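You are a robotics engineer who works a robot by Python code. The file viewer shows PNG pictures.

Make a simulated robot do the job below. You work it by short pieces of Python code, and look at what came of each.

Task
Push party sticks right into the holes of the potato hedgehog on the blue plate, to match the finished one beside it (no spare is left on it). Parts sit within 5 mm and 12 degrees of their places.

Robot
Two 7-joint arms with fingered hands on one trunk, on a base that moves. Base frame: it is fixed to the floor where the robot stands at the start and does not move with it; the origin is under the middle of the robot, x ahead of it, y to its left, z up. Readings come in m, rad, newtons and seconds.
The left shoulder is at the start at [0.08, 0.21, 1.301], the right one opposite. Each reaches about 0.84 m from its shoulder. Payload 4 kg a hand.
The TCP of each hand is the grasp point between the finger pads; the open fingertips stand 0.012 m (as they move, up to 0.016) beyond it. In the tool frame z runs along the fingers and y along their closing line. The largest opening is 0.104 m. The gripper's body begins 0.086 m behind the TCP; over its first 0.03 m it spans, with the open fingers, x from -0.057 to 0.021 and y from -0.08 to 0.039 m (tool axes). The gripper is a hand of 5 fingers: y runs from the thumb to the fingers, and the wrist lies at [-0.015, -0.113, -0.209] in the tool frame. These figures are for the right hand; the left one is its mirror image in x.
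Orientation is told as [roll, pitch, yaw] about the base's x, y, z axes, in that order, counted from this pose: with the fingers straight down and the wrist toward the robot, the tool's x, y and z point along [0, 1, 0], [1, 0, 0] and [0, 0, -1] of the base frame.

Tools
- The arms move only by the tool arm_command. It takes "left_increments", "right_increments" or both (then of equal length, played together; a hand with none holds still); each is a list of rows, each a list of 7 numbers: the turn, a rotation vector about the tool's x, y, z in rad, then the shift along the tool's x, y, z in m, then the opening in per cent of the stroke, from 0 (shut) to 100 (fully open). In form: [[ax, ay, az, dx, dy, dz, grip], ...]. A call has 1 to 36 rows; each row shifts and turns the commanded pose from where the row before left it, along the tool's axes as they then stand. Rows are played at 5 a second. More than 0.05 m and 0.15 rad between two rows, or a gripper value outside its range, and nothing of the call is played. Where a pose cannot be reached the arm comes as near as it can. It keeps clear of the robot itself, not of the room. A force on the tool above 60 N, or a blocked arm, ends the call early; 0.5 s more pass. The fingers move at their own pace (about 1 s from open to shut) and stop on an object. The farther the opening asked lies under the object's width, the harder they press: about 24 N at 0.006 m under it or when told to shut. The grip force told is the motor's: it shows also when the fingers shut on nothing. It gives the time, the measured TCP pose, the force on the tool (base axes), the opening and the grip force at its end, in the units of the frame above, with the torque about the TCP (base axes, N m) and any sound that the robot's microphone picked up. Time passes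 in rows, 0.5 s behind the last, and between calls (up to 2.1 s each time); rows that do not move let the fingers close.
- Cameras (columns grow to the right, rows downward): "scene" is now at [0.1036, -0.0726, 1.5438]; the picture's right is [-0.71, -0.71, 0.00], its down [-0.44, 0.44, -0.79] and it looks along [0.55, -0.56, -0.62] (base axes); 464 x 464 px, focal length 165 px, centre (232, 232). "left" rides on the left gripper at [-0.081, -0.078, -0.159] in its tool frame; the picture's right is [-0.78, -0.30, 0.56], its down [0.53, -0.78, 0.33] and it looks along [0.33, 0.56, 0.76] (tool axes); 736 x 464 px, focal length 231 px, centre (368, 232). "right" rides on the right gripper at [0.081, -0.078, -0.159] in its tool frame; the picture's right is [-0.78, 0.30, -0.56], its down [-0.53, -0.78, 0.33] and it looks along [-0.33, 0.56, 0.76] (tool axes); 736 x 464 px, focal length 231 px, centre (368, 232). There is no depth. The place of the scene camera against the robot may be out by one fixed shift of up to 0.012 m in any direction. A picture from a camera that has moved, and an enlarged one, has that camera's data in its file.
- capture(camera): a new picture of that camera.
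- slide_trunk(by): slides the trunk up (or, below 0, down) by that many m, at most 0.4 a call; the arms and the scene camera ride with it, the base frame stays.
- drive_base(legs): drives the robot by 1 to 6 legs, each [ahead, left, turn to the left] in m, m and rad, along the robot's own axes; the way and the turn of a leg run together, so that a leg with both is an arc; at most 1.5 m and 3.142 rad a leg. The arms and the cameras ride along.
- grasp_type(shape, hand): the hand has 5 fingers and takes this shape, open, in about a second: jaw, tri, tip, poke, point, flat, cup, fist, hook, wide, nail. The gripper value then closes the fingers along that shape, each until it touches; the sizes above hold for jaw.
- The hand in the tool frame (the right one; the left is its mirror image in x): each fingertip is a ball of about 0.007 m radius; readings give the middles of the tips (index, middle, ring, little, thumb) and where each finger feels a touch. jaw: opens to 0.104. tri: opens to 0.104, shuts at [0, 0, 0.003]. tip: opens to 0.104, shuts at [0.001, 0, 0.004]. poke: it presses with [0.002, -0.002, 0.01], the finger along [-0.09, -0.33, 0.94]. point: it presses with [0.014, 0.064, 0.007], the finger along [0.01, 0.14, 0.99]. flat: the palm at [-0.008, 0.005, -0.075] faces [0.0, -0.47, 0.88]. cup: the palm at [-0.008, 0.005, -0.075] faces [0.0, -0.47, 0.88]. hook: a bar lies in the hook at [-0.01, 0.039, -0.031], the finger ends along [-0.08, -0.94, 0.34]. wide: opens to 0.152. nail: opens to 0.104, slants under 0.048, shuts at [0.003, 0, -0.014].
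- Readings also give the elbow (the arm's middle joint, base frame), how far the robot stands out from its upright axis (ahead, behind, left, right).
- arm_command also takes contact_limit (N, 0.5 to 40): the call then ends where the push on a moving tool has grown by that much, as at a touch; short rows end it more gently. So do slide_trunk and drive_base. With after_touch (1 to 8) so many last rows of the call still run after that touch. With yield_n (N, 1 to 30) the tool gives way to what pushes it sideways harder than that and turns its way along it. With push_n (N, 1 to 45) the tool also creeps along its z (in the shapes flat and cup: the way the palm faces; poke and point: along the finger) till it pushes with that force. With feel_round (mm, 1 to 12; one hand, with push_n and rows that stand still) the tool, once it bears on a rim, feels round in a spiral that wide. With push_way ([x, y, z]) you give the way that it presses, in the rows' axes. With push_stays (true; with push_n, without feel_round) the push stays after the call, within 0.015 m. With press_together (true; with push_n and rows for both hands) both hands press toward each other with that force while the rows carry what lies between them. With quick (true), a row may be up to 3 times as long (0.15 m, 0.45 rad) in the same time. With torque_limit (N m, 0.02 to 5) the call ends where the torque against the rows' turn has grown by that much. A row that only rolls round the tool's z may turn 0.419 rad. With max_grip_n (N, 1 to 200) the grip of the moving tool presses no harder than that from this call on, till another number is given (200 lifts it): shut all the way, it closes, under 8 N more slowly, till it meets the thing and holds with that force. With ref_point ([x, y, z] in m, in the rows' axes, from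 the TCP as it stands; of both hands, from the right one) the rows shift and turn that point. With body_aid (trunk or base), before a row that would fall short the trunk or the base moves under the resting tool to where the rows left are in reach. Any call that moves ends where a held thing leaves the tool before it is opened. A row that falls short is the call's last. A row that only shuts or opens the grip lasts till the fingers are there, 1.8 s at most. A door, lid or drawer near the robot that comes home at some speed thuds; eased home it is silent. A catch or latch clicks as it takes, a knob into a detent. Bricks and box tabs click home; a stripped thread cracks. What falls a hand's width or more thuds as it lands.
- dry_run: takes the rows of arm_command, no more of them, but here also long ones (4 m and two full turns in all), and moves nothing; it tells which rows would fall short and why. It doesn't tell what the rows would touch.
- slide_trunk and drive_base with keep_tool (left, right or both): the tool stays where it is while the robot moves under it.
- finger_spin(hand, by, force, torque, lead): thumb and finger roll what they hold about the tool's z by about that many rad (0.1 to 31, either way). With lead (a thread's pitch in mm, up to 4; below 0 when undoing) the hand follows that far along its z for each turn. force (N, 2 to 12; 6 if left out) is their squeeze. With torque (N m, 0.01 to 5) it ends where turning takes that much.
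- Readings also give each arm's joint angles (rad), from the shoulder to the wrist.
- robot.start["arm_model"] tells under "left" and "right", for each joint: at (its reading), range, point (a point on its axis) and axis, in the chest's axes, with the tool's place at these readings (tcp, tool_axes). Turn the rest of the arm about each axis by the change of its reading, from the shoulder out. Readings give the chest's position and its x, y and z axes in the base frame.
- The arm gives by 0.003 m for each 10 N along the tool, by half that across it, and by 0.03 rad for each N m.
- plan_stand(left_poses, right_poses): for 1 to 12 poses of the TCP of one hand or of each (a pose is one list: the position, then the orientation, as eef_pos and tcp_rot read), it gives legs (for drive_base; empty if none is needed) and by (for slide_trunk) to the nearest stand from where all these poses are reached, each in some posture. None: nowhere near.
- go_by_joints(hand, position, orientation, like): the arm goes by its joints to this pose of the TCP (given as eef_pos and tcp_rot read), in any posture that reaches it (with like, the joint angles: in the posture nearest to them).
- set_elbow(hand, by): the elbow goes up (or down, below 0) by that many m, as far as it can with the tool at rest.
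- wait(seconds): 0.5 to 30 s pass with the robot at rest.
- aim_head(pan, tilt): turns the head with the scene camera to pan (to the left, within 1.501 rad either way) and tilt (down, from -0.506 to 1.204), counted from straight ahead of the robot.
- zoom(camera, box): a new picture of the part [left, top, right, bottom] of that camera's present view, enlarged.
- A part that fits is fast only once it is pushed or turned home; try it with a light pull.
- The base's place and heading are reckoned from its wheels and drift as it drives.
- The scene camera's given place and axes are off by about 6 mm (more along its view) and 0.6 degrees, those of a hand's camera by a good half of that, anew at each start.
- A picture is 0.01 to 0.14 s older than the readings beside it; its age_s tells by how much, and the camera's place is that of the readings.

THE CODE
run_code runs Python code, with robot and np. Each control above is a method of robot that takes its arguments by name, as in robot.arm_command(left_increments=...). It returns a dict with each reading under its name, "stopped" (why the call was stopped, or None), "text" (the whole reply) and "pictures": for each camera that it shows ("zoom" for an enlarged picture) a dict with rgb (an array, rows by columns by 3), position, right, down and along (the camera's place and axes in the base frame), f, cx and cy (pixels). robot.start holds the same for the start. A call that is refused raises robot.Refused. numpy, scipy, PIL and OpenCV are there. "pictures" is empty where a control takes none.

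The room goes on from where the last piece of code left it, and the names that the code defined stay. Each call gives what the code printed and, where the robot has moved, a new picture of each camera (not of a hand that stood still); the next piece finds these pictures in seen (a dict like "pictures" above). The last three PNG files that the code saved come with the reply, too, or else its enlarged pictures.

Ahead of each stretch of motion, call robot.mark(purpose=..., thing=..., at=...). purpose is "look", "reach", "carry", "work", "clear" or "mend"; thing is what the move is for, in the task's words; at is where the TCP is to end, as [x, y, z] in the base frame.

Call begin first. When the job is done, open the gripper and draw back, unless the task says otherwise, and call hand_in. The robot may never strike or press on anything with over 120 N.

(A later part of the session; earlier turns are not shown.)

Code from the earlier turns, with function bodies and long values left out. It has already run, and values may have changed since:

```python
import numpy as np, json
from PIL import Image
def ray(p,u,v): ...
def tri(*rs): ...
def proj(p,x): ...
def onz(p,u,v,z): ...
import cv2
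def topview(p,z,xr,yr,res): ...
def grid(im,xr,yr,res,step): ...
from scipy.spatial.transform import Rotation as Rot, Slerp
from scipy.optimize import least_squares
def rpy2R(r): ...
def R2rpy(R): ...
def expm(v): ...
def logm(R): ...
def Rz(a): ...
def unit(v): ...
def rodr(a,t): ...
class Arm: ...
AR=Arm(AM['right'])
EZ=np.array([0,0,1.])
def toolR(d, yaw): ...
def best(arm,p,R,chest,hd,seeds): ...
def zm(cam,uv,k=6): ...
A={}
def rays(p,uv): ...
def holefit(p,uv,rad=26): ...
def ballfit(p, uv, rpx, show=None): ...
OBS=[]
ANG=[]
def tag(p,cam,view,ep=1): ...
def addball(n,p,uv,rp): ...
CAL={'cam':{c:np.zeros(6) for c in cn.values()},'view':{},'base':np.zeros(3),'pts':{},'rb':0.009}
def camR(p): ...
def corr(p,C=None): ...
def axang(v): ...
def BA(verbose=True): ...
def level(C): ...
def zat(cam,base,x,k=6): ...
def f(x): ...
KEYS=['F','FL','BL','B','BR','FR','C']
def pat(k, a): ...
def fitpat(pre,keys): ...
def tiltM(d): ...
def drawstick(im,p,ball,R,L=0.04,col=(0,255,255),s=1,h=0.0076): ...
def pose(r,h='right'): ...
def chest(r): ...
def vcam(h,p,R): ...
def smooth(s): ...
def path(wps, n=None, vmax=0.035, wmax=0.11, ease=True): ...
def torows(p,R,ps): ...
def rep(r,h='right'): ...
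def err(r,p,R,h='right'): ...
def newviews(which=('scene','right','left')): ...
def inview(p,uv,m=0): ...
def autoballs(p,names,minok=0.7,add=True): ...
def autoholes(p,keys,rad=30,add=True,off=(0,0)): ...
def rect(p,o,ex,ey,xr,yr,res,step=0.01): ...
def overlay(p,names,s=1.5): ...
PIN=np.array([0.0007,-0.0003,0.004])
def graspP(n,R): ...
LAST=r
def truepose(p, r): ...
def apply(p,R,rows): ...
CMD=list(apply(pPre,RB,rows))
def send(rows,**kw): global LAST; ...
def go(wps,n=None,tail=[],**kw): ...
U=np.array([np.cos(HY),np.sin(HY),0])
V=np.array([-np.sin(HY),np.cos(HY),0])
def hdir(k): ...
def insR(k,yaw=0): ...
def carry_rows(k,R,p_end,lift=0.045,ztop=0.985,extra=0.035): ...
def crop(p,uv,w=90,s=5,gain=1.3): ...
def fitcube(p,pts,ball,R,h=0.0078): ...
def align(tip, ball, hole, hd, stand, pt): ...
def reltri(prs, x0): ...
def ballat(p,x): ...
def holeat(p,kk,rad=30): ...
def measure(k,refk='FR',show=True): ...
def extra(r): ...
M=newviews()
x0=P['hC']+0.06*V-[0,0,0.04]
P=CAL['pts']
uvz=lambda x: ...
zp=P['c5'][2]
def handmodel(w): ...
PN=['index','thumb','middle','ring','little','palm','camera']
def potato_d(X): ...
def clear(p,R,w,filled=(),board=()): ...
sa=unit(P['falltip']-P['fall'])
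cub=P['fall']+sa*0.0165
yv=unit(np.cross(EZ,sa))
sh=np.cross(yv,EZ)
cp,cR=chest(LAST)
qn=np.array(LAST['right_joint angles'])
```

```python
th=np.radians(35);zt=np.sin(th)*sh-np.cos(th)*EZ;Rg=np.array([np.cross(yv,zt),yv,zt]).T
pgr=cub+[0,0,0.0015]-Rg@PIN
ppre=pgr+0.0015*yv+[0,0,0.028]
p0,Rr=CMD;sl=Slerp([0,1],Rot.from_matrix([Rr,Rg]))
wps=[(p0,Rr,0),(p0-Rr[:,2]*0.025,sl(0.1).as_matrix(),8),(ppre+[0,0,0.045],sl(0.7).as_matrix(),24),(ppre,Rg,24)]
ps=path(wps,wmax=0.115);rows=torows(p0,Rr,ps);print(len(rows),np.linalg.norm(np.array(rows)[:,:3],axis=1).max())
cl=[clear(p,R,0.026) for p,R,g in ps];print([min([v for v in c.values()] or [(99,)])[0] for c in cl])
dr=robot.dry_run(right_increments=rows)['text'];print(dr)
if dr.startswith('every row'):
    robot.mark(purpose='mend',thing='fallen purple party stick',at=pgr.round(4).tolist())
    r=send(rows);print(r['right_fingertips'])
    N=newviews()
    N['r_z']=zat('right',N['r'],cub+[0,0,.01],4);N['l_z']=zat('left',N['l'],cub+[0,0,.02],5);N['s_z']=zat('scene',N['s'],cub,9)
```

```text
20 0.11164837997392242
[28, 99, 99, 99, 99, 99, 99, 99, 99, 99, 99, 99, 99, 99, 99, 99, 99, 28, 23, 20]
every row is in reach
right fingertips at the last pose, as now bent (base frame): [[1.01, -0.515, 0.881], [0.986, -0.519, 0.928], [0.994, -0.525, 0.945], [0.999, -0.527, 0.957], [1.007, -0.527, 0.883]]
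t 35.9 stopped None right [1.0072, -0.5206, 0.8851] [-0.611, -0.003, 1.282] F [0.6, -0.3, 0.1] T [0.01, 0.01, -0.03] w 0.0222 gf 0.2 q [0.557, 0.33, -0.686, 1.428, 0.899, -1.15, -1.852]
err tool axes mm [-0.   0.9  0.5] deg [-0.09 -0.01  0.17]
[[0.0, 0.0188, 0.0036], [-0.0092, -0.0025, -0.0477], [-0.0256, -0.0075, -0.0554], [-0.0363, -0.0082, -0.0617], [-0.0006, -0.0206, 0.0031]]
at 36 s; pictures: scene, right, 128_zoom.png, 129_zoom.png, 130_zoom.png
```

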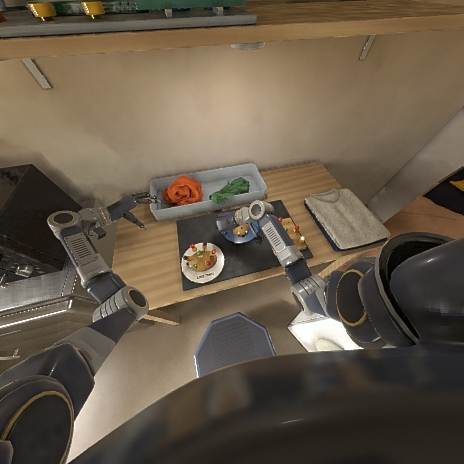

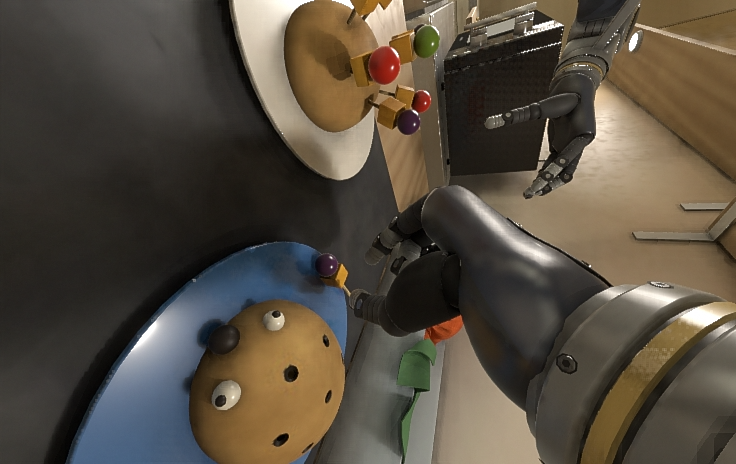

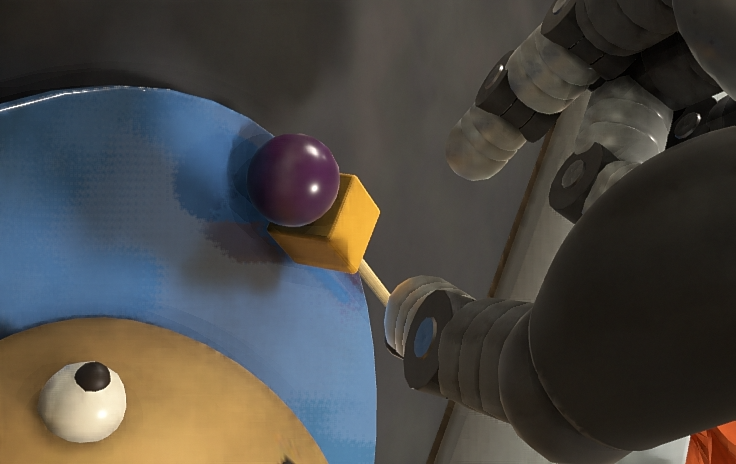

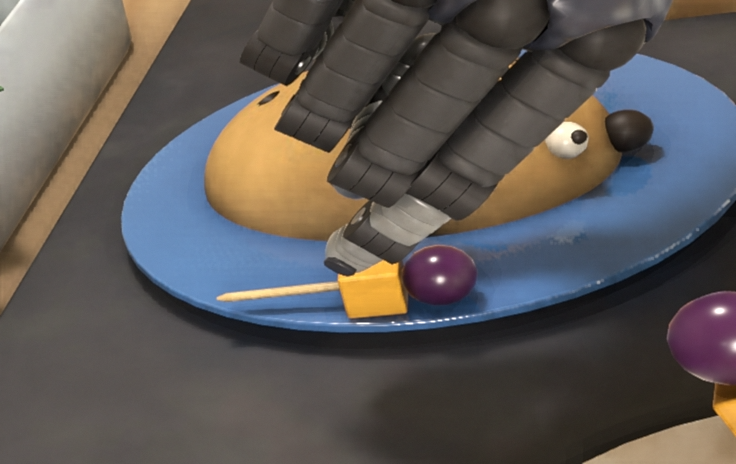

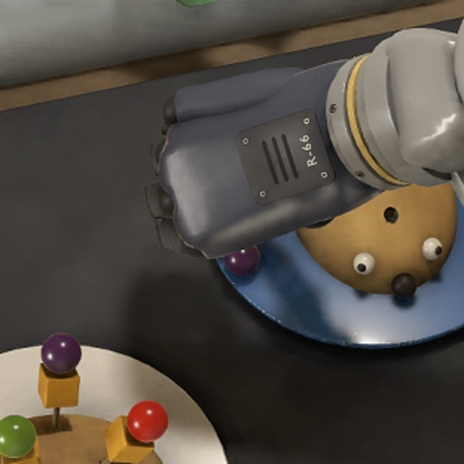

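```python
N['r_hog']=zat('right',N['r'],P['hF'],3);N['r_ref']=zat('right',N['r'],P['mB'],3)
autoballs(N['r_z'],['fall']);autoholes(N['r_hog'],['F','FR','FL','C'],34);autoballs(N['r_ref'],['mB','mBR','mC','mFR'])
OBS.append(('c4',N['r_z'],np.array([357,175.])));OBS.append(('c1',N['r_z'],np.array([381,212.])));OBS.append(('c2',N['r_z'],np.array([357,274.])))
sd=BA(False);P=CAL['pts'];print(CAL['cam'],CAL['view'][N['r']['view']])
sa=unit(P['falltip']-P['fall']);cub=P['fall']+sa*0.0165
pt,Rt=truepose(N['r'],LAST)
print('cube in tool',Rt.T@(cub-pt)*1000,'true-cmd',Rt.T@(pt-CMD[0])*1000,'stick',Rt.T@sa,uvz(cub))
mv=cub+[0,0,0.0012]-(pt+Rt@np.array([0.0003,-0.0006,0.0036]));print('move uvz',mv@U,mv@V,mv[2])
im=cv2.resize(N['r_z']['rgb'],None,fx=1.5,fy=1.5,interpolation=cv2.INTER_CUBIC)
yv=unit(np.cross(EZ,sa));drawstick(im,corr(N['r_z']),P['fall'],np.array([np.cross(yv,-sa),yv,-sa]).T,L=.0615,s=1.5);Image.fromarray(im).save('o.png')
```

```text
15r fall [-5.3 -5.6] r 0.0094 ok 0.88 
15r F [363.7 225.4] [-3.8 -6.5] (43.6, 52.4)
15r FR [468.6 127.2] [-2.2 -5.8] (17.2, 38.0)
15r FL [333.5 424.4] [-4.3 -5.6] (28.8, 54.6)
15r C [475.7 294.6] [-2.3 -4.9] (15.1, 40.6)
15r mB [-4.6 -9.2] r 0.0094 ok 0.80 
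15r mBR [-2.2 -8. ] r 0.0093 ok 0.77 
15r mC [-2.8 -7.3] r 0.0092 ok 0.77 
15r mFR [-1.4 -5.4] r 0.0090 ok 0.68 skip
{'scene': array([-0.0049,  0.0006,  0.0019,  0.0004, -0.0073,  0.0038]), 'right': array([-0.0021,  0.001 ,  0.0039,  0.0024, -0.0041,  0.0047]), 'left': array([-0.0003, -0.0028,  0.0036,  0.005 , -0.0001, -0.0022])} [ 0.0001  0.0002  0.0001 -0.0003  0.0005  0.0009]
cube in tool [18.9277 -3.2126 27.6058] true-cmd [-0.3243  0.7293  0.5704] stick [-0.7869  0.0047  0.6171] [-0.0085  0.0806  0.8518]
move uvz -0.0011534141789411466 -0.002666424709929741 -0.029158823948971735
at 36 s; pictures: o.png
```

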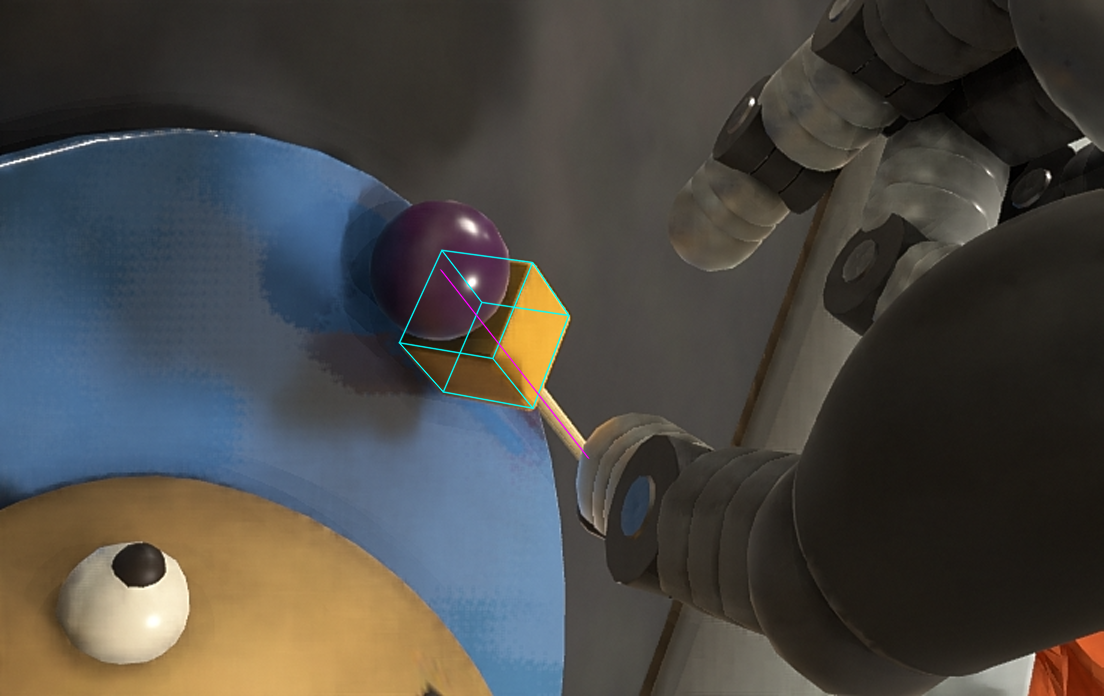

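```python
def resync(r):
    if r['stopped']: CMD[:]=pose(r)
r=go([(CMD[0]+mv,CMD[1],24)],7,contact_limit=3);resync(r);extra(r);print(r['right_fingertips'])
N=newviews(('right','left'))
N['r_z']=zat('right',N['r'],cub,5);N['l_z']=zat('left',N['l'],cub+[0,0,.015],6)
b=ballat(N['r_z'],P['fall']);print(b,b[0]-proj(corr(N['r_z']),P['fall']))
def intool(p,uv,dist):
    c=corr(p);pt,Rt=pose(LAST);return Rt.T@(c['position']+ray(c,*uv)[1]*dist-pt)
bt=intool(N['r_z'],b[0],np.linalg.norm(P['fall']-corr(N['r_z'])['position']));print('cube in tool',(bt+pose(LAST)[1].T@sa*0.0165)*1000)
```

```text
t 37.7 stopped None right [1.0051, -0.522, 0.8564] [-0.611, -0.001, 1.282] F [0.2, -1.1, 0.0] T [-0.01, 0.0, 0.01] w 0.0222 gf 0.1 q [0.592, 0.318, -0.731, 1.353, 0.934, -1.084, -1.923]
err tool axes mm [-0.2  1.4  0.1] deg [ 0.   -0.01  0.1 ]
[[0.0, 0.0188, 0.0036], [-0.0092, -0.0025, -0.0477], [-0.0256, -0.0075, -0.0554], [-0.0363, -0.0082, -0.0617], [-0.0006, -0.0206, 0.0031]]
(array([339.8056, 180.1999]), np.float64(0.05206323196835071), 0.9) [ 1.428  -2.4273]
cube in tool [ 0.8392 -0.8991  4.8877]
at 38 s; pictures: scene, right, 137_zoom.png, 138_zoom.png
```

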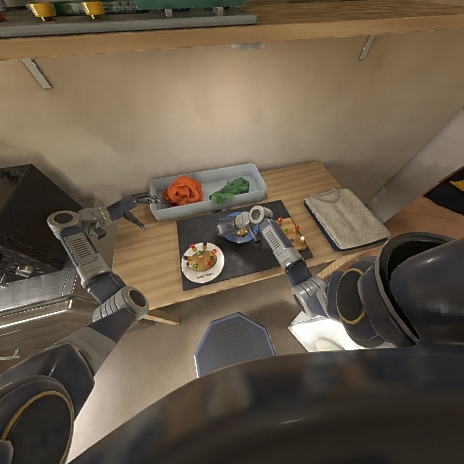

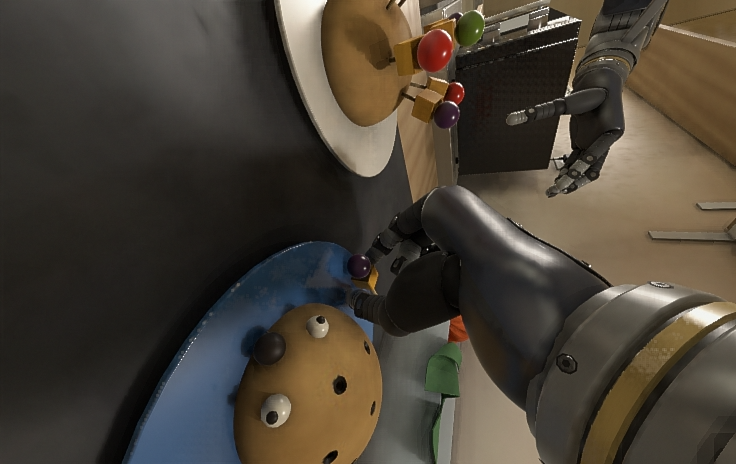

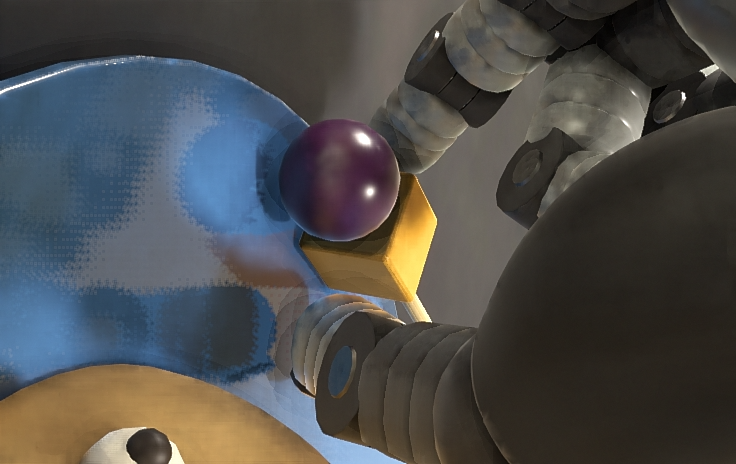

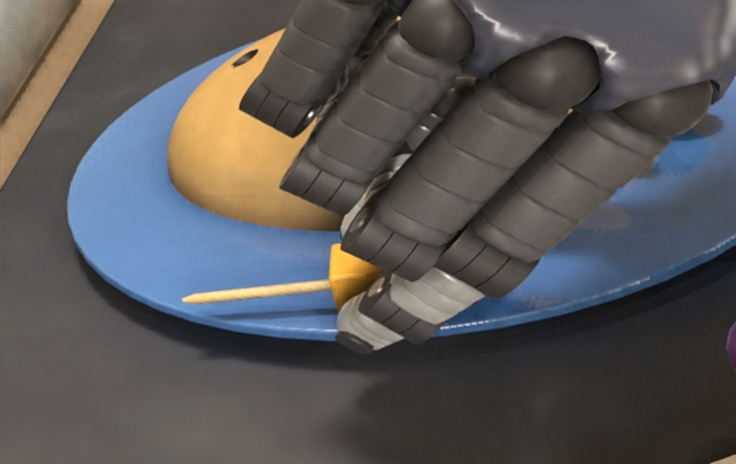

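```python
r=send([[0,0,0,0.0003,0,0.0003,18],[0,0,0,0,0,0,0],[0,0,0,0,0,0,0]],max_grip_n=12);resync(r);print(r['right_fingertips'])
N=newviews(('right','left'))
N['r_z']=zat('right',N['r'],cub,5);N['l_z']=zat('left',N['l'],cub+[0,0,.015],6)
```

```text
t 39.0 stopped None right [1.0054, -0.5215, 0.8559] [-0.611, -0.001, 1.282] F [-1.1, -0.2, 1.1] T [0.0, 0.01, 0.0] w 0.0119 gf 5.6 q [0.59, 0.318, -0.733, 1.351, 0.934, -1.082, -1.925]
err tool axes mm [-0.3  2.   0.3] deg [ 0.   -0.01  0.1 ]
left_mean force [-0.08, 0.0, 0.08]
right_mean force [-0.11, -0.18, 0.35]
right_touch [[0.0003, 0.0069, 0.004], None, None, None, [0.0009, -0.009, 0.0021]]
[[0.0011, 0.0126, 0.0045], [-0.0078, -0.0036, -0.051], [-0.0258, -0.0068, -0.059], [-0.0359, -0.0075, -0.0646], [0.0007, -0.0144, 0.0028]]
at 39 s; pictures: scene, right, 143_zoom.png, 144_zoom.png
```

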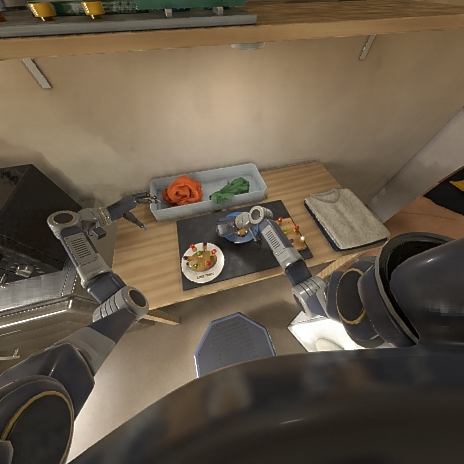

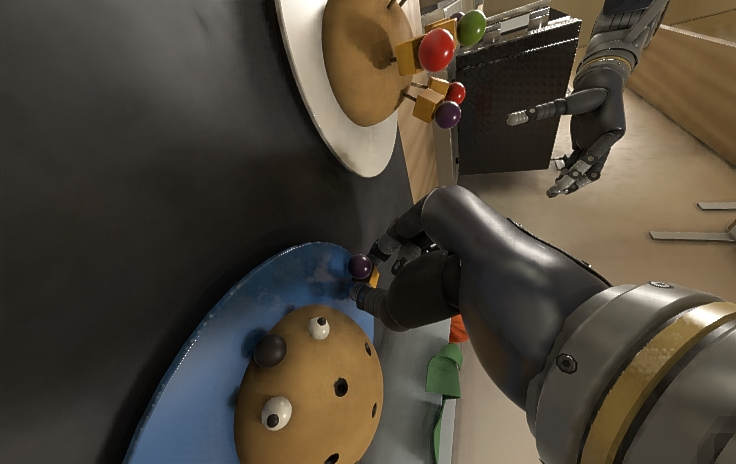

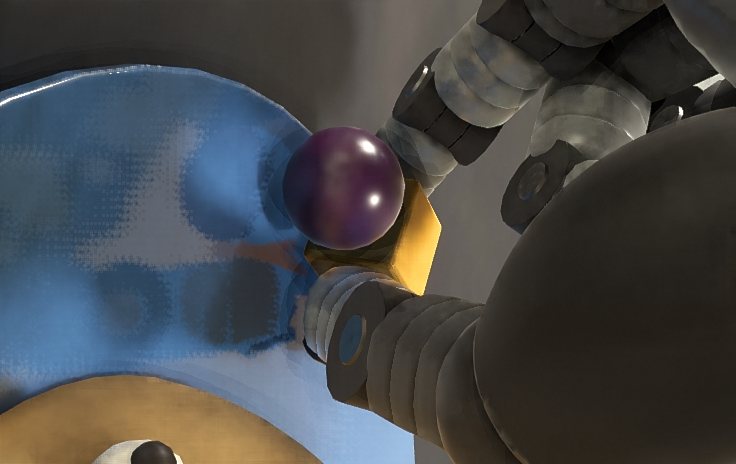

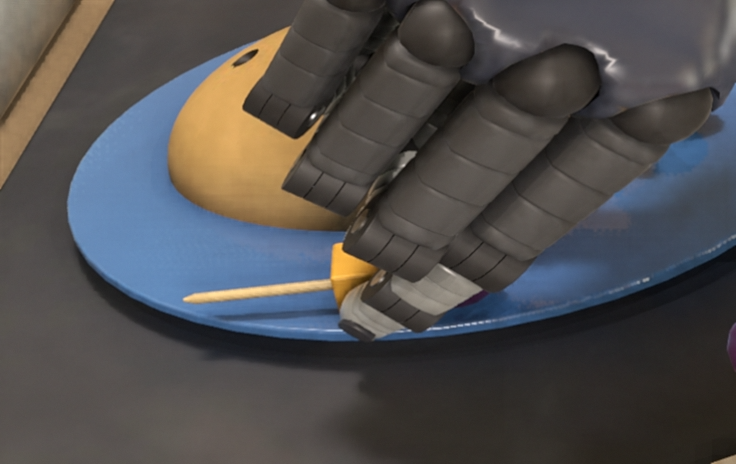

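```python
k='F';st=unit(Rt.T@sa);CUBE_T=np.array([0.0008,-0.0008,0.0045]);TIP_T=CUBE_T+st*0.045
a=-hdir('F');yy=unit(np.cross(st,np.cross([0,1,0],st)))
Ri=np.array([np.cross(V,a),V,a]).T@np.array([np.cross(yy,st),yy,st])
pend=P['hF']+hdir('F')*0.012-Ri@TIP_T-Ri@np.array([-0.0003,0.0012,0.0003])
p0,Rr=CMD;sl=Slerp([0,1],Rot.from_matrix([Rr,Ri]))
up=[(p0+[0,0,z],Rr,0) for z in(0.0,0.004,0.012,0.022)]
mid=(p0+pend)/2;mid[2]=pend[2]+0.008
ps=up+path([(up[-1][0],Rr,0),(p0+[0,0,0.05]-0.005*V,sl(0.15).as_matrix(),0),(mid,sl(0.6).as_matrix(),0),(pend+hdir('F')*0.012,sl(0.95).as_matrix(),0),(pend,Ri,0)],vmax=0.02,wmax=0.09)
rows=torows(p0,Rr,ps);print(len(rows),np.linalg.norm(np.array(rows)[:,:3],axis=1).max())
print('tip clearance',[round(float(potato_d((p+R@TIP_T)[None])[0])*1000) for p,R,g in ps]);print([min([v for v in clear(p,R,0.013).values()] or [(99,)])[0] for p,R,g in ps])
dr=robot.dry_run(right_increments=rows)['text'];print(dr)
if dr.startswith('every row'):
    robot.mark(purpose='mend',thing='fallen purple party stick',at=(pend-hdir('F')*0.032).round(4).tolist())
    r=send(rows);resync(r);extra(r);print(r['right_fingertips'])
    N=newviews()
    x=P['hF']+hdir('F')*0.03
    N['r_z']=zat('right',N['r'],x,4);N['l_z']=zat('left',N['l'],x,6);N['s_z']=zat('scene',N['s'],x,9)
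```

```text
17 0.08931343654055081
tip clearance [44, 45, 46, 49, 50, 53, 53, 51, 47, 42, 36, 30, 25, 23, 23, 22, 11]
[0, 4, 12, 19, 24, 99, 99, 99, 99, 99, 99, 99, 99, 99, 99, 99, 99]
every row is in reach
right fingertips at the last pose, as now bent (base frame): [[0.925, -0.562, 0.925], [0.941, -0.587, 0.975], [0.957, -0.597, 0.977], [0.968, -0.603, 0.98], [0.916, -0.587, 0.925]]
t 42.9 stopped None right [0.9223, -0.5757, 0.9277] [0.301, 0.008, 1.149] F [0.5, -0.1, 0.7] T [0.01, 0.01, -0.02] w 0.0118 gf 5.2 q [0.501, 0.775, -0.63, 1.019, 1.117, -1.841, -1.257]
err tool axes mm [-1.1 -0.8  1. ] deg [ 0.22 -0.05  0.09]
right_touch [[0.0003, 0.0068, 0.0042], None, None, None, [0.0, -0.0092, 0.0023]]
[[0.0011, 0.0126, 0.0045], [-0.0088, -0.0019, -0.0584], [-0.0248, -0.0044, -0.0647], [-0.0358, -0.0063, -0.0702], [0.0004, -0.015, 0.0034]]
at 43 s; pictures: scene, right, 151_zoom.png, 152_zoom.png, 153_zoom.png
```

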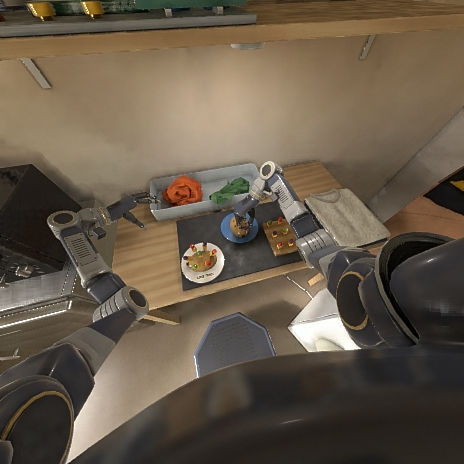

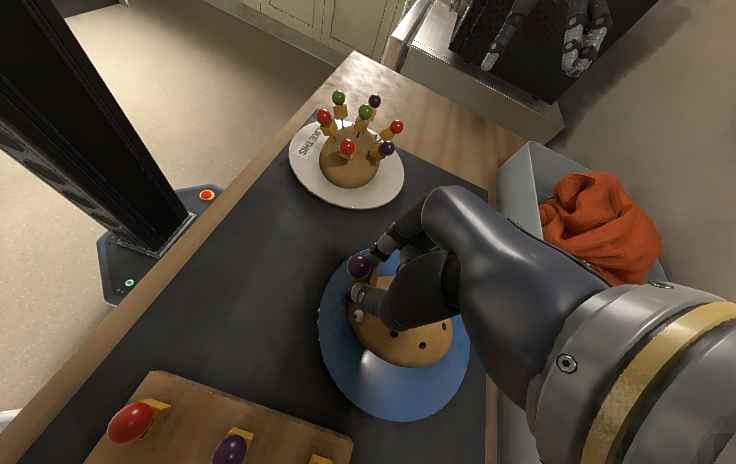

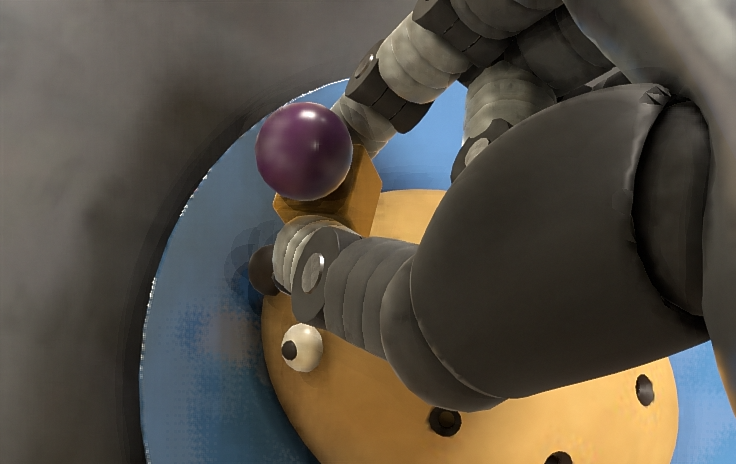

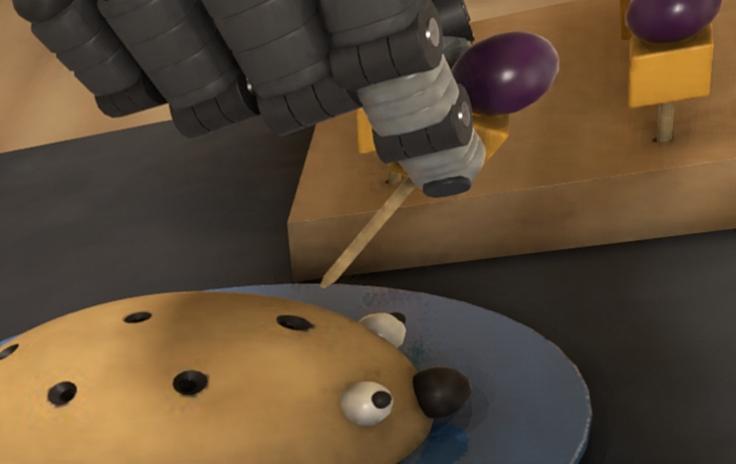

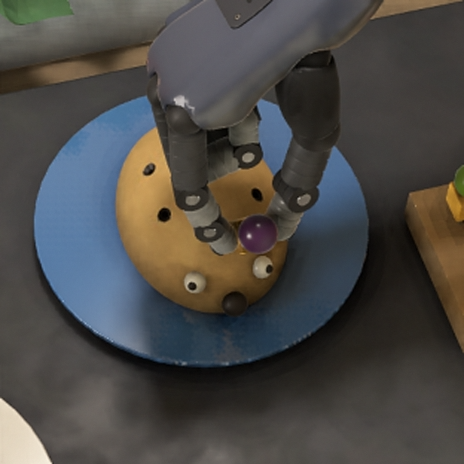

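```python
N['r_hog']=zat('right',N['r'],P['hBL'],4);N['r_ref']=zat('right',N['r'],P['mC'],4)
autoholes(N['r_hog'],['FL','BL','B'],24);autoballs(N['r_ref'],['m'+j for j in KEYS]);autoholes(N['l_z'],['BR','FR','C','F'],30);autoholes(N['s_z'],['BR','FR'],16)
sd=BA(False);P=CAL['pts']
N['r_z6']=zat('right',N['r'],P['hF']+hdir('F')*0.055,6);N['s_z2']=zat('scene',N['s'],P['hF']+hdir('F')*0.04,20)
a,oa=crop(N['r_z6'],proj(corr(N['r_z6']),P['hF']+hdir('F')*0.055),110,4,2.0);b,ob=crop(N['l_z'],(320,290),55,8,1.3);print(oa,ob)
Image.fromarray(np.hstack([a,b])).save('tip.png');Image.fromarray(np.clip(N['s_z2']['rgb']*1.4,0,255).astype(np.uint8)).resize((928,928),Image.BICUBIC).save('s.png')
```

```text
18r FL [259.4 185.1] [ 3.5 -0. ] (35.5, 45.2)
18r BL [370.1 234.8] [1.2 3.6] (27.9, 31.5)
18r B [456.8 158.7] [1.4 3.6] (17.4, 32.2)
18r mF [ 0.5 -0.8] r 0.0091 ok 0.79 
18r mFL [0.6 0.2] r 0.0091 ok 0.94 
18r mBL [-0.2  0.2] r 0.0090 ok 0.87 
18r mB [0.8 1.3] r 0.0091 ok 0.71 
18r mBR [0.3 1.2] r 0.0094 ok 0.91 
18r mFR [0.6 2.5] r 0.0090 ok 0.99 
18r mC [0.6 1.5] r 0.0092 ok 0.77 
18l BR [ 62. 394.] [ 1.8 -2.1] (22.9, 30.8)
18l FR [190.4 383.2] [ 1.8 -2.1] (26.1, 35.2)
18l C [138.  317.5] [ 1.9 -2. ] (9.9, 27.6)
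18l F [294.8 323. ] [ 2.2 -2.3] (13.7, 36.6)
18s BR [149.2 169.7] [0.9 0.2] (9.5, 14.7)
18s FR [164.4 215. ] [1.3 0.2] (12.9, 14.7)
(257, 120, 4) (265, 235, 8)
at 43 s; pictures: tip.png, s.png
```

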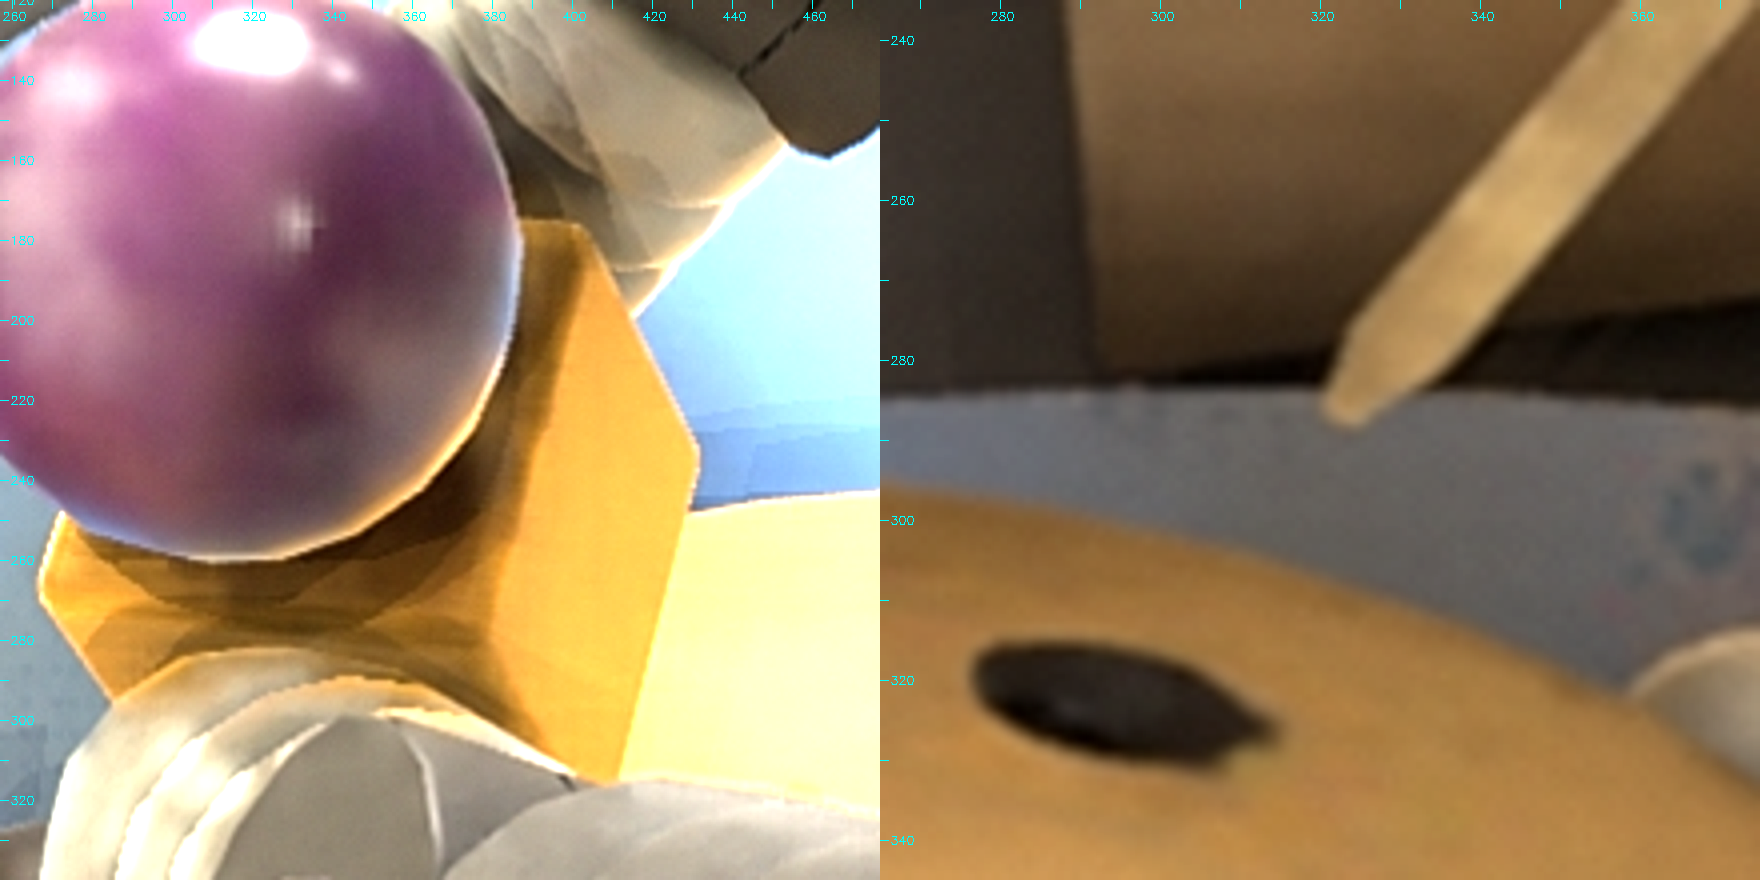

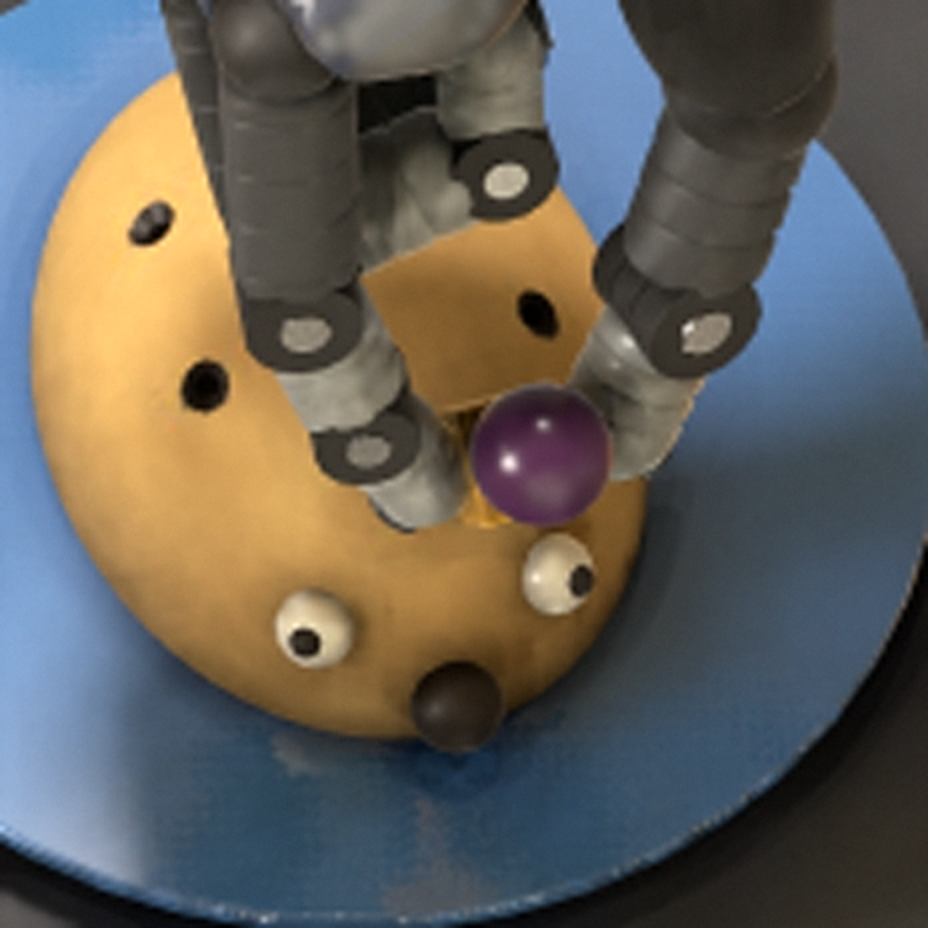

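```python
from scipy.spatial import ConvexHull
V8=np.array([[a,b,c] for a in(-1,1) for b in(-1,1) for c in(-1,1)],float)
LS=0.0615
def sil_res(c,ball,R,pts,h,co=0.0165):
    cen=ball+R[:,2]*co;q=proj(c,cen+(V8*h)@R.T);eq=ConvexHull(q).equations
    sc=((cen-c['position'])@c['along'])/c['f']
    return (np.asarray(pts)@eq[:,:2].T+eq[:,2]).max(1)*sc
def rayres(c,uv,x):
    o,dd=ray(c,*uv);return np.cross(dd,x-o)
def fitstick(ball0,R0_,balls,tips,shafts,sils,co=0.0165):
    def f(x):
        b=x[:3];R=expm(x[3:6])@R0_;out=[]
        for p,uv,s in balls: out.append(rayres(corr(p),uv,b)/s)
        for p,uv,s in tips: out.append(rayres(corr(p),uv,b+R[:,2]*x[7])/s)
        for p,uv,s in shafts:
            o,dd=ray(corr(p),*uv);out.append([unit(np.cross(dd,R[:,2]))@(b-o)/s])
        for p,pts,s in sils: out.append(sil_res(corr(p),b,R,pts,x[6],x[8])/s)
        out+=[[(x[6]-0.0073)/0.0003,(x[7]-LS)/0.0004,(x[8]-co)/0.0002],x[3:6]/0.1]
        return np.concatenate(out)
    s=least_squares(f,np.r_[ball0,0,0,0,0.0073,LS,co],x_scale=[1e-3]*3+[1e-2]*3+[1e-3]*3)
    R=expm(s.x[3:6])@R0_;cov=np.linalg.inv(s.jac.T@s.jac)
    Jt=np.c_[np.eye(3),-np.cross(np.eye(3),R[:,2]*LS).T*-1,np.zeros(3),R[:,2],np.zeros(3)]
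    print('fit cost %.1f h %.4f L %.4f co %.4f'%(s.cost,*s.x[6:]),'tip sd uvz',np.sqrt(np.diag(np.array([U,V,EZ])@Jt@cov@Jt.T@np.array([U,V,EZ]).T))*1000)
    return s.x[:3],s.x[:3]+R[:,2]*s.x[7],R
pt,Rt=truepose(N['r'],LAST)
b0=pt+Rt@(CUBE_T-st*0.0165);Rs0=Rt@np.array([np.cross(yy,st),yy,st]).T
br=ballat(N['r_z6'],b0);bl=ballat(N['l_z'],b0);bs=ballat(N['s_z2'],b0);print(br,bl,bs)
cr=lambda pts,o:np.array(pts)/o[2]+o[:2]
silp=cr([(592,245),(635,318),(668,385),(690,428),(691,505),(670,590),(645,690),(622,770),(50,612),(80,654),(108,693),(54,525),(42,565),(530,219),(565,223)],oa)
ball,tip,Rs=fitstick(b0,Rs0,[(N['r_z6'],br[0],.0002),(N['l_z'],bl[0],.0003),(N['s_z2'],bs[0],.0004)],[(N['l_z'],(322.3,287.8),.0002)],[(N['l_z'],(363.5,235),.0002)],[(N['r_z6'],silp,.00012)])
Rk=insR('F')
print('ball rel hole',Rk.T@(ball-P['hF'])*1000,'tip rel hole',Rk.T@(tip-P['hF'])*1000,'dir deg',np.degrees(Rk.T@Rs[:,2]))
print('in tool: ball',Rt.T@(ball-pt)*1000,'dir',Rt.T@Rs[:,2],'before',st)
im=cv2.resize(np.clip(N['r_z6']['rgb']*1.5,0,255).astype(np.uint8),None,fx=2,fy=2,interpolation=cv2.INTER_CUBIC)
drawstick(im,corr(N['r_z6']),ball,Rs@np.diag([1,-1,-1]),L=LS,s=2,h=.0073);Image.fromarray(im[150:750,400:1100]).save('o.png')
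```

```text
(array([314.2649, 185.5557]), np.float64(0.05238685152503978), 0.6888888888888889) (array([504.6948,  73.597 ]), np.float64(0.019162833533400443), 0.8555555555555555) (array([269.4075, 227.0235]), np.float64(0.013084312411086561), 0.5)
fit cost 10.1 h 0.0077 L 0.0620 co 0.0165 tip sd uvz [0.1719 0.4153 0.2574]
ball rel hole [ -3.2139  -1.3191 -72.05  ] tip rel hole [ -3.77    -0.1326 -10.0146] dir deg [-0.5135  1.0956 57.283 ]
in tool: ball [13.9613 -2.4304 -4.5519] dir [-0.798  -0.0007  0.6026] before [-0.7869  0.0047  0.6171]
at 43 s; pictures: o.png
```

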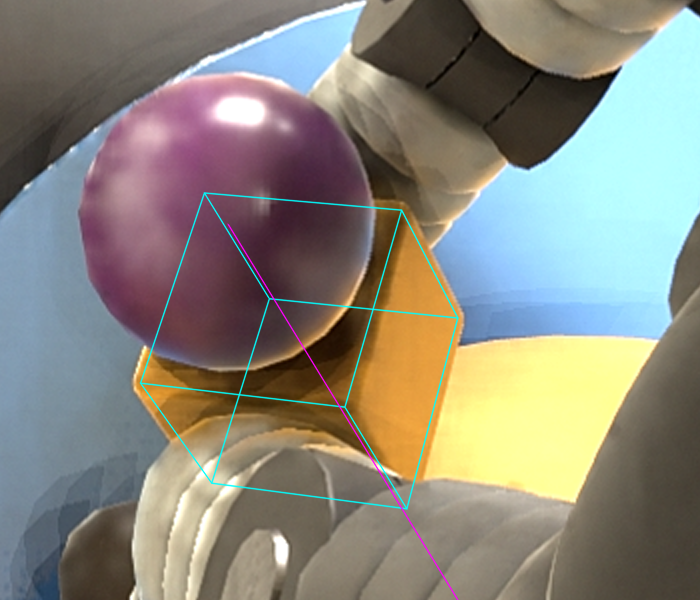

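```python
p2,R2=align(tip,ball,P['hF'],hdir('F'),0.001,pt)
BALL_T=Rt.T@(ball-pt);TIP_T=Rt.T@(tip-pt)
r=go([(p2,R2,0)],4,tail=[[0]*7]);resync(r)
N2=newviews()
x=P['hF']+hdir('F')*0.03
N2['r_hog']=zat('right',N2['r'],P['hBL'],4);N2['s_z']=zat('scene',N2['s'],x,12);N2['l_z']=zat('left',N2['l'],x,6)
autoholes(N2['r_hog'],['FL','BL','B'],24);autoholes(N2['l_z'],['BR','FR','C'],30);autoholes(N2['s_z'],['BR','FR'],20)
pt,Rt=truepose(N2['r'],LAST);b0=pt+Rt@BALL_T
addball('tmpF',N2['l_z'],proj(corr(N2['l_z']),b0),40);addball('tmpF',N2['s_z'],proj(corr(N2['s_z']),b0),24)
N2['r_z']=zat('right',N2['r'],b0,5);addball('tmpF',N2['r_z'],proj(corr(N2['r_z']),b0),60)
sd=BA(False);P=CAL['pts'];pt,Rt=truepose(N2['r'],LAST)
print('ball rel hole',Rk.T@(P['tmpF']-P['hF'])*1000,'pred ball',Rk.T@(pt+Rt@BALL_T-P['hF'])*1000,'pred tip',Rk.T@(pt+Rt@TIP_T-P['hF'])*1000)
b,ob=crop(N2['l_z'],proj(corr(N2['l_z']),P['hF']+hdir('F')*0.005),55,8,1.3);print(ob,proj(corr(N2['l_z']),pt+Rt@TIP_T),proj(corr(N2['l_z']),P['hF']));Image.fromarray(b).save('tip.png')
```

```text
t 44.0 stopped None right [0.9287, -0.5738, 0.9211] [0.316, -0.005, 1.157] F [-0.2, 0.9, -0.3] T [0.01, 0.02, 0.04] w 0.0118 gf 5.5 q [0.466, 0.799, -0.625, 0.944, 1.131, -1.824, -1.283]
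err tool axes mm [-0.1  0.2  1. ] deg [-0.04 -0.28 -0.16]
right_touch [[0.0009, 0.0072, 0.0044], None, None, None, [0.0002, -0.0081, 0.0028]]
19r FL [250.  182.8] [2.6 2.4] (33.0, 35.4)
19r BL [369.4 232. ] [3.3 1.9] (29.5, 32.9)
19r B [461.5 152.4] [3.3 1.6] (18.8, 34.1)
19l BR [ 61.1 394.4] [ 1.2 -1.4] (22.8, 30.9)
19l FR [189.2 383.6] [ 0.9 -1.5] (25.7, 35.1)
19l C [137.2 317.9] [ 1.4 -1.4] (10.3, 28.1)
19s BR [132.  140.6] [14.3 -5.5] (36.1, 43.2)
19s FR [145.8 203.3] [ 7.8 -4.7] (29.9, 39.7)
tmpF 19l [468.8571 112.3933] 0.01919 0.81
tmpF 19s [246.2798 234.3122] 0.01271 0.8
tmpF 19r [378.5537 223.4269] 0.05247 0.68
ball rel hole [  2.5905   0.2097 -64.3913] pred ball [  0.7667  -0.8767 -64.1021] pred tip [ 1.1287 -0.6808 -2.0542]
(250, 253, 8) [300.6673 320.3951] [293.5181 323.3346]
at 44 s; pictures: scene, right, tip.png
```

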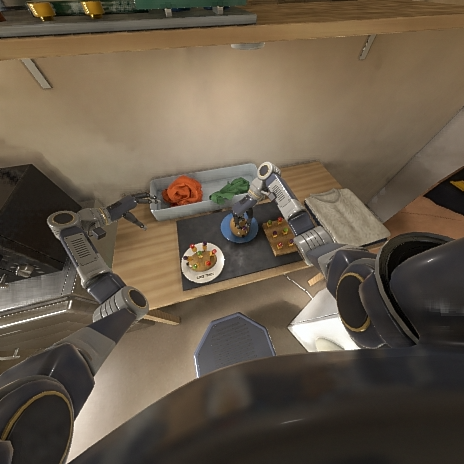

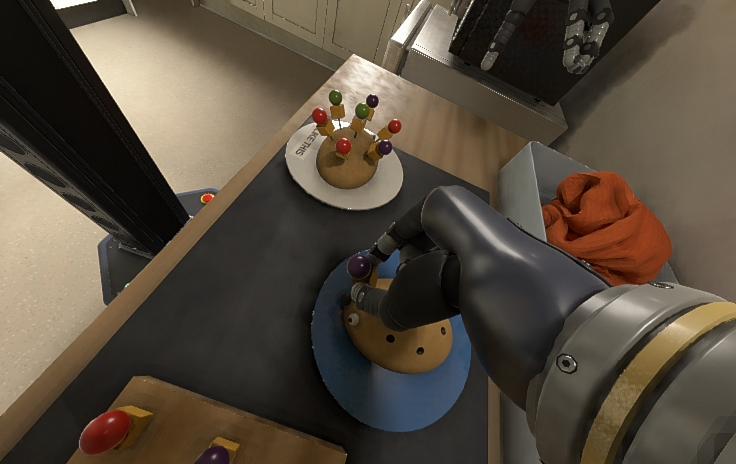

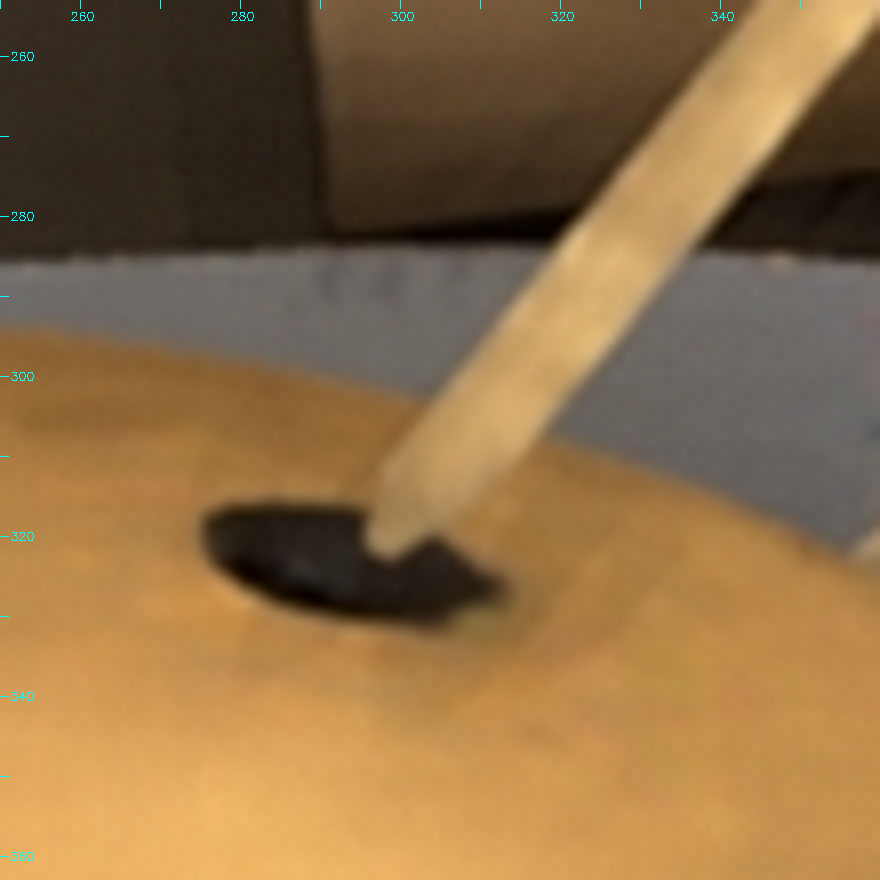

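```python
v=N2['s']['view'];OBS[:]=[o for o in OBS if not(o[1]['view']==v and o[0][0]=='h')]
N2['s_ref']=zat('scene',N2['s'],P['mC'],8);CAL['view'][v]=CAL['view'][N['s']['view']].copy()
autoballs(N2['s_ref'],['m'+j for j in KEYS])
c=ballfit(N2['s_z'],proj(corr(N2['s_z']),P['nose']),15);print(c);OBS.append(('nose',N2['s_z'],c[0]))
sd=BA(False);P=CAL['pts'];pt,Rt=truepose(N2['r'],LAST)
print('ball rel hole',Rk.T@(P['tmpF']-P['hF'])*1000,'pred ball',Rk.T@(pt+Rt@BALL_T-P['hF'])*1000,'pred tip',Rk.T@(pt+Rt@TIP_T-P['hF'])*1000)
tp=pt+Rt@TIP_T;o,dd=ray(corr(N2['l_z']),297.2,322.5);tp2=o+dd*((tp-o)@dd);print('tip on left ray',Rk.T@(tp2-P['hF'])*1000)
```

```text
19s mF [-0.4  0.3] r 0.0089 ok 0.99 
19s mFL [-0.9  0.5] r 0.0090 ok 0.83 
19s mBL [-0.  -0.2] r 0.0087 ok 0.96 
19s mB [-0.4  0.6] r 0.0091 ok 0.90 
19s mBR [-0.4  1.3] r 0.0091 ok 0.93 
19s mFR [-0.5 -0.8] r 0.0093 ok 0.96 
19s mC [-0.3  0.7] r 0.0094 ok 0.79 
(array([235.8134, 331.5533]), np.float64(0.008631851305780055), 0.8777777777777778)
ball rel hole [  2.3768   0.3728 -64.5315] pred ball [  0.7882  -0.9967 -63.8913] pred tip [ 1.1654 -0.8016 -1.8435]
tip on left ray [ 1.3198 -0.26   -1.3545]
at 44 s; pictures: 168_zoom.png
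```

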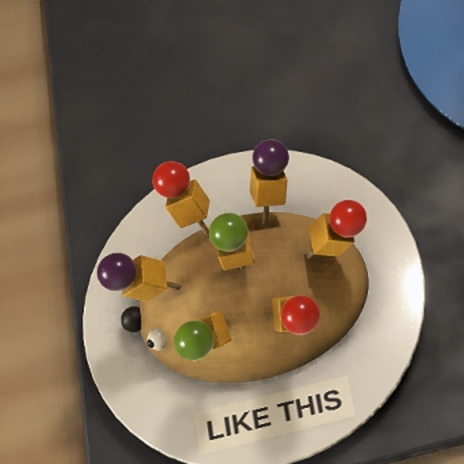

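```python
full=lambda p,uv:(np.array(uv)-[p['cx'],p['cy']])/p['f']*231.3+[368,232]
for n,p,uv in OBS:
    if n=='tmpF': print(p['view'],full(p,uv),'res px',proj(corr(p),P['tmpF'])-uv)
print('before',full(N['r_z6'],br[0]))
for p,b in((N['r_z6'],br),(N['l_z'],bl),(N['s_z2'],bs)): print(p['view'],proj(corr(p),ball)-b[0])
print([ (v,CAL['view'][v]) for v in('18r','19r','18l','19l','18s','19s')])
def circ(p,uv,al,s=2):
    im=cv2.resize(np.clip(p['rgb']*1.4,0,255).astype(np.uint8),None,fx=s,fy=s,interpolation=cv2.INTER_CUBIC)
    ax=rays(p,uv)[0];e1=unit(np.cross(ax,p['down']));e2=np.cross(ax,e1);t=np.linspace(0,6.29,60)
    q=proj(p,p['position']+np.cos(al)*ax+np.sin(al)*(np.outer(np.cos(t),e1)+np.outer(np.sin(t),e2)))*s
    for a in q: cv2.circle(im,tuple(a.astype(int)),1,(0,255,255),-1)
    u,v=(np.array(uv)*s).astype(int);return np.array(Image.fromarray(im).crop((u-200,v-200,u+200,v+200)))
row1=[circ(p,b[0],b[1]) for p,b in((N['r_z6'],br),(N['l_z'],bl),(N['s_z2'],bs))]
o=[(p,uv) for n,p,uv in OBS if n=='tmpF'];al=[a for n,p,a in ANG if n=='tmpF']
row2=[circ(o[i][0],o[i][1],al[i]) for i in(2,0,1)]
Image.fromarray(np.vstack([np.hstack(row1),np.hstack(row2)])).save('o.png')
```

```text
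19l [585.7348 150.6506] res px [-0.2235 -0.1122]
19s [385.0799 226.656 ] res px [0.1225 0.2777]
19r [359.1231 266.7718] res px [ 0.004  -0.0033]
before [359.0827 266.7922]
18r [-0.9333  1.2843]
18l [-0.256   0.7978]
18s [2.0955 1.7908]
[('18r', array([-0.    , -0.0001,  0.0002,  0.    ,  0.0004, -0.0003])), ('19r', array([-0.0002, -0.0001,  0.0003,  0.0004, -0.0007,  0.0006])), ('18l', array([-0.0001,  0.0001,  0.0001, -0.0005, -0.0004,  0.0003])), ('19l', array([-0.0001,  0.0001,  0.    , -0.0006, -0.0003,  0.    ])), ('18s', array([-0.0003, -0.0001,  0.    ,  0.    , -0.0002,  0.    ])), ('19s', array([-0.    , -0.0002, -0.0001,  0.0002, -0.0003, -0.0003]))]
at 44 s; pictures: o.png
```

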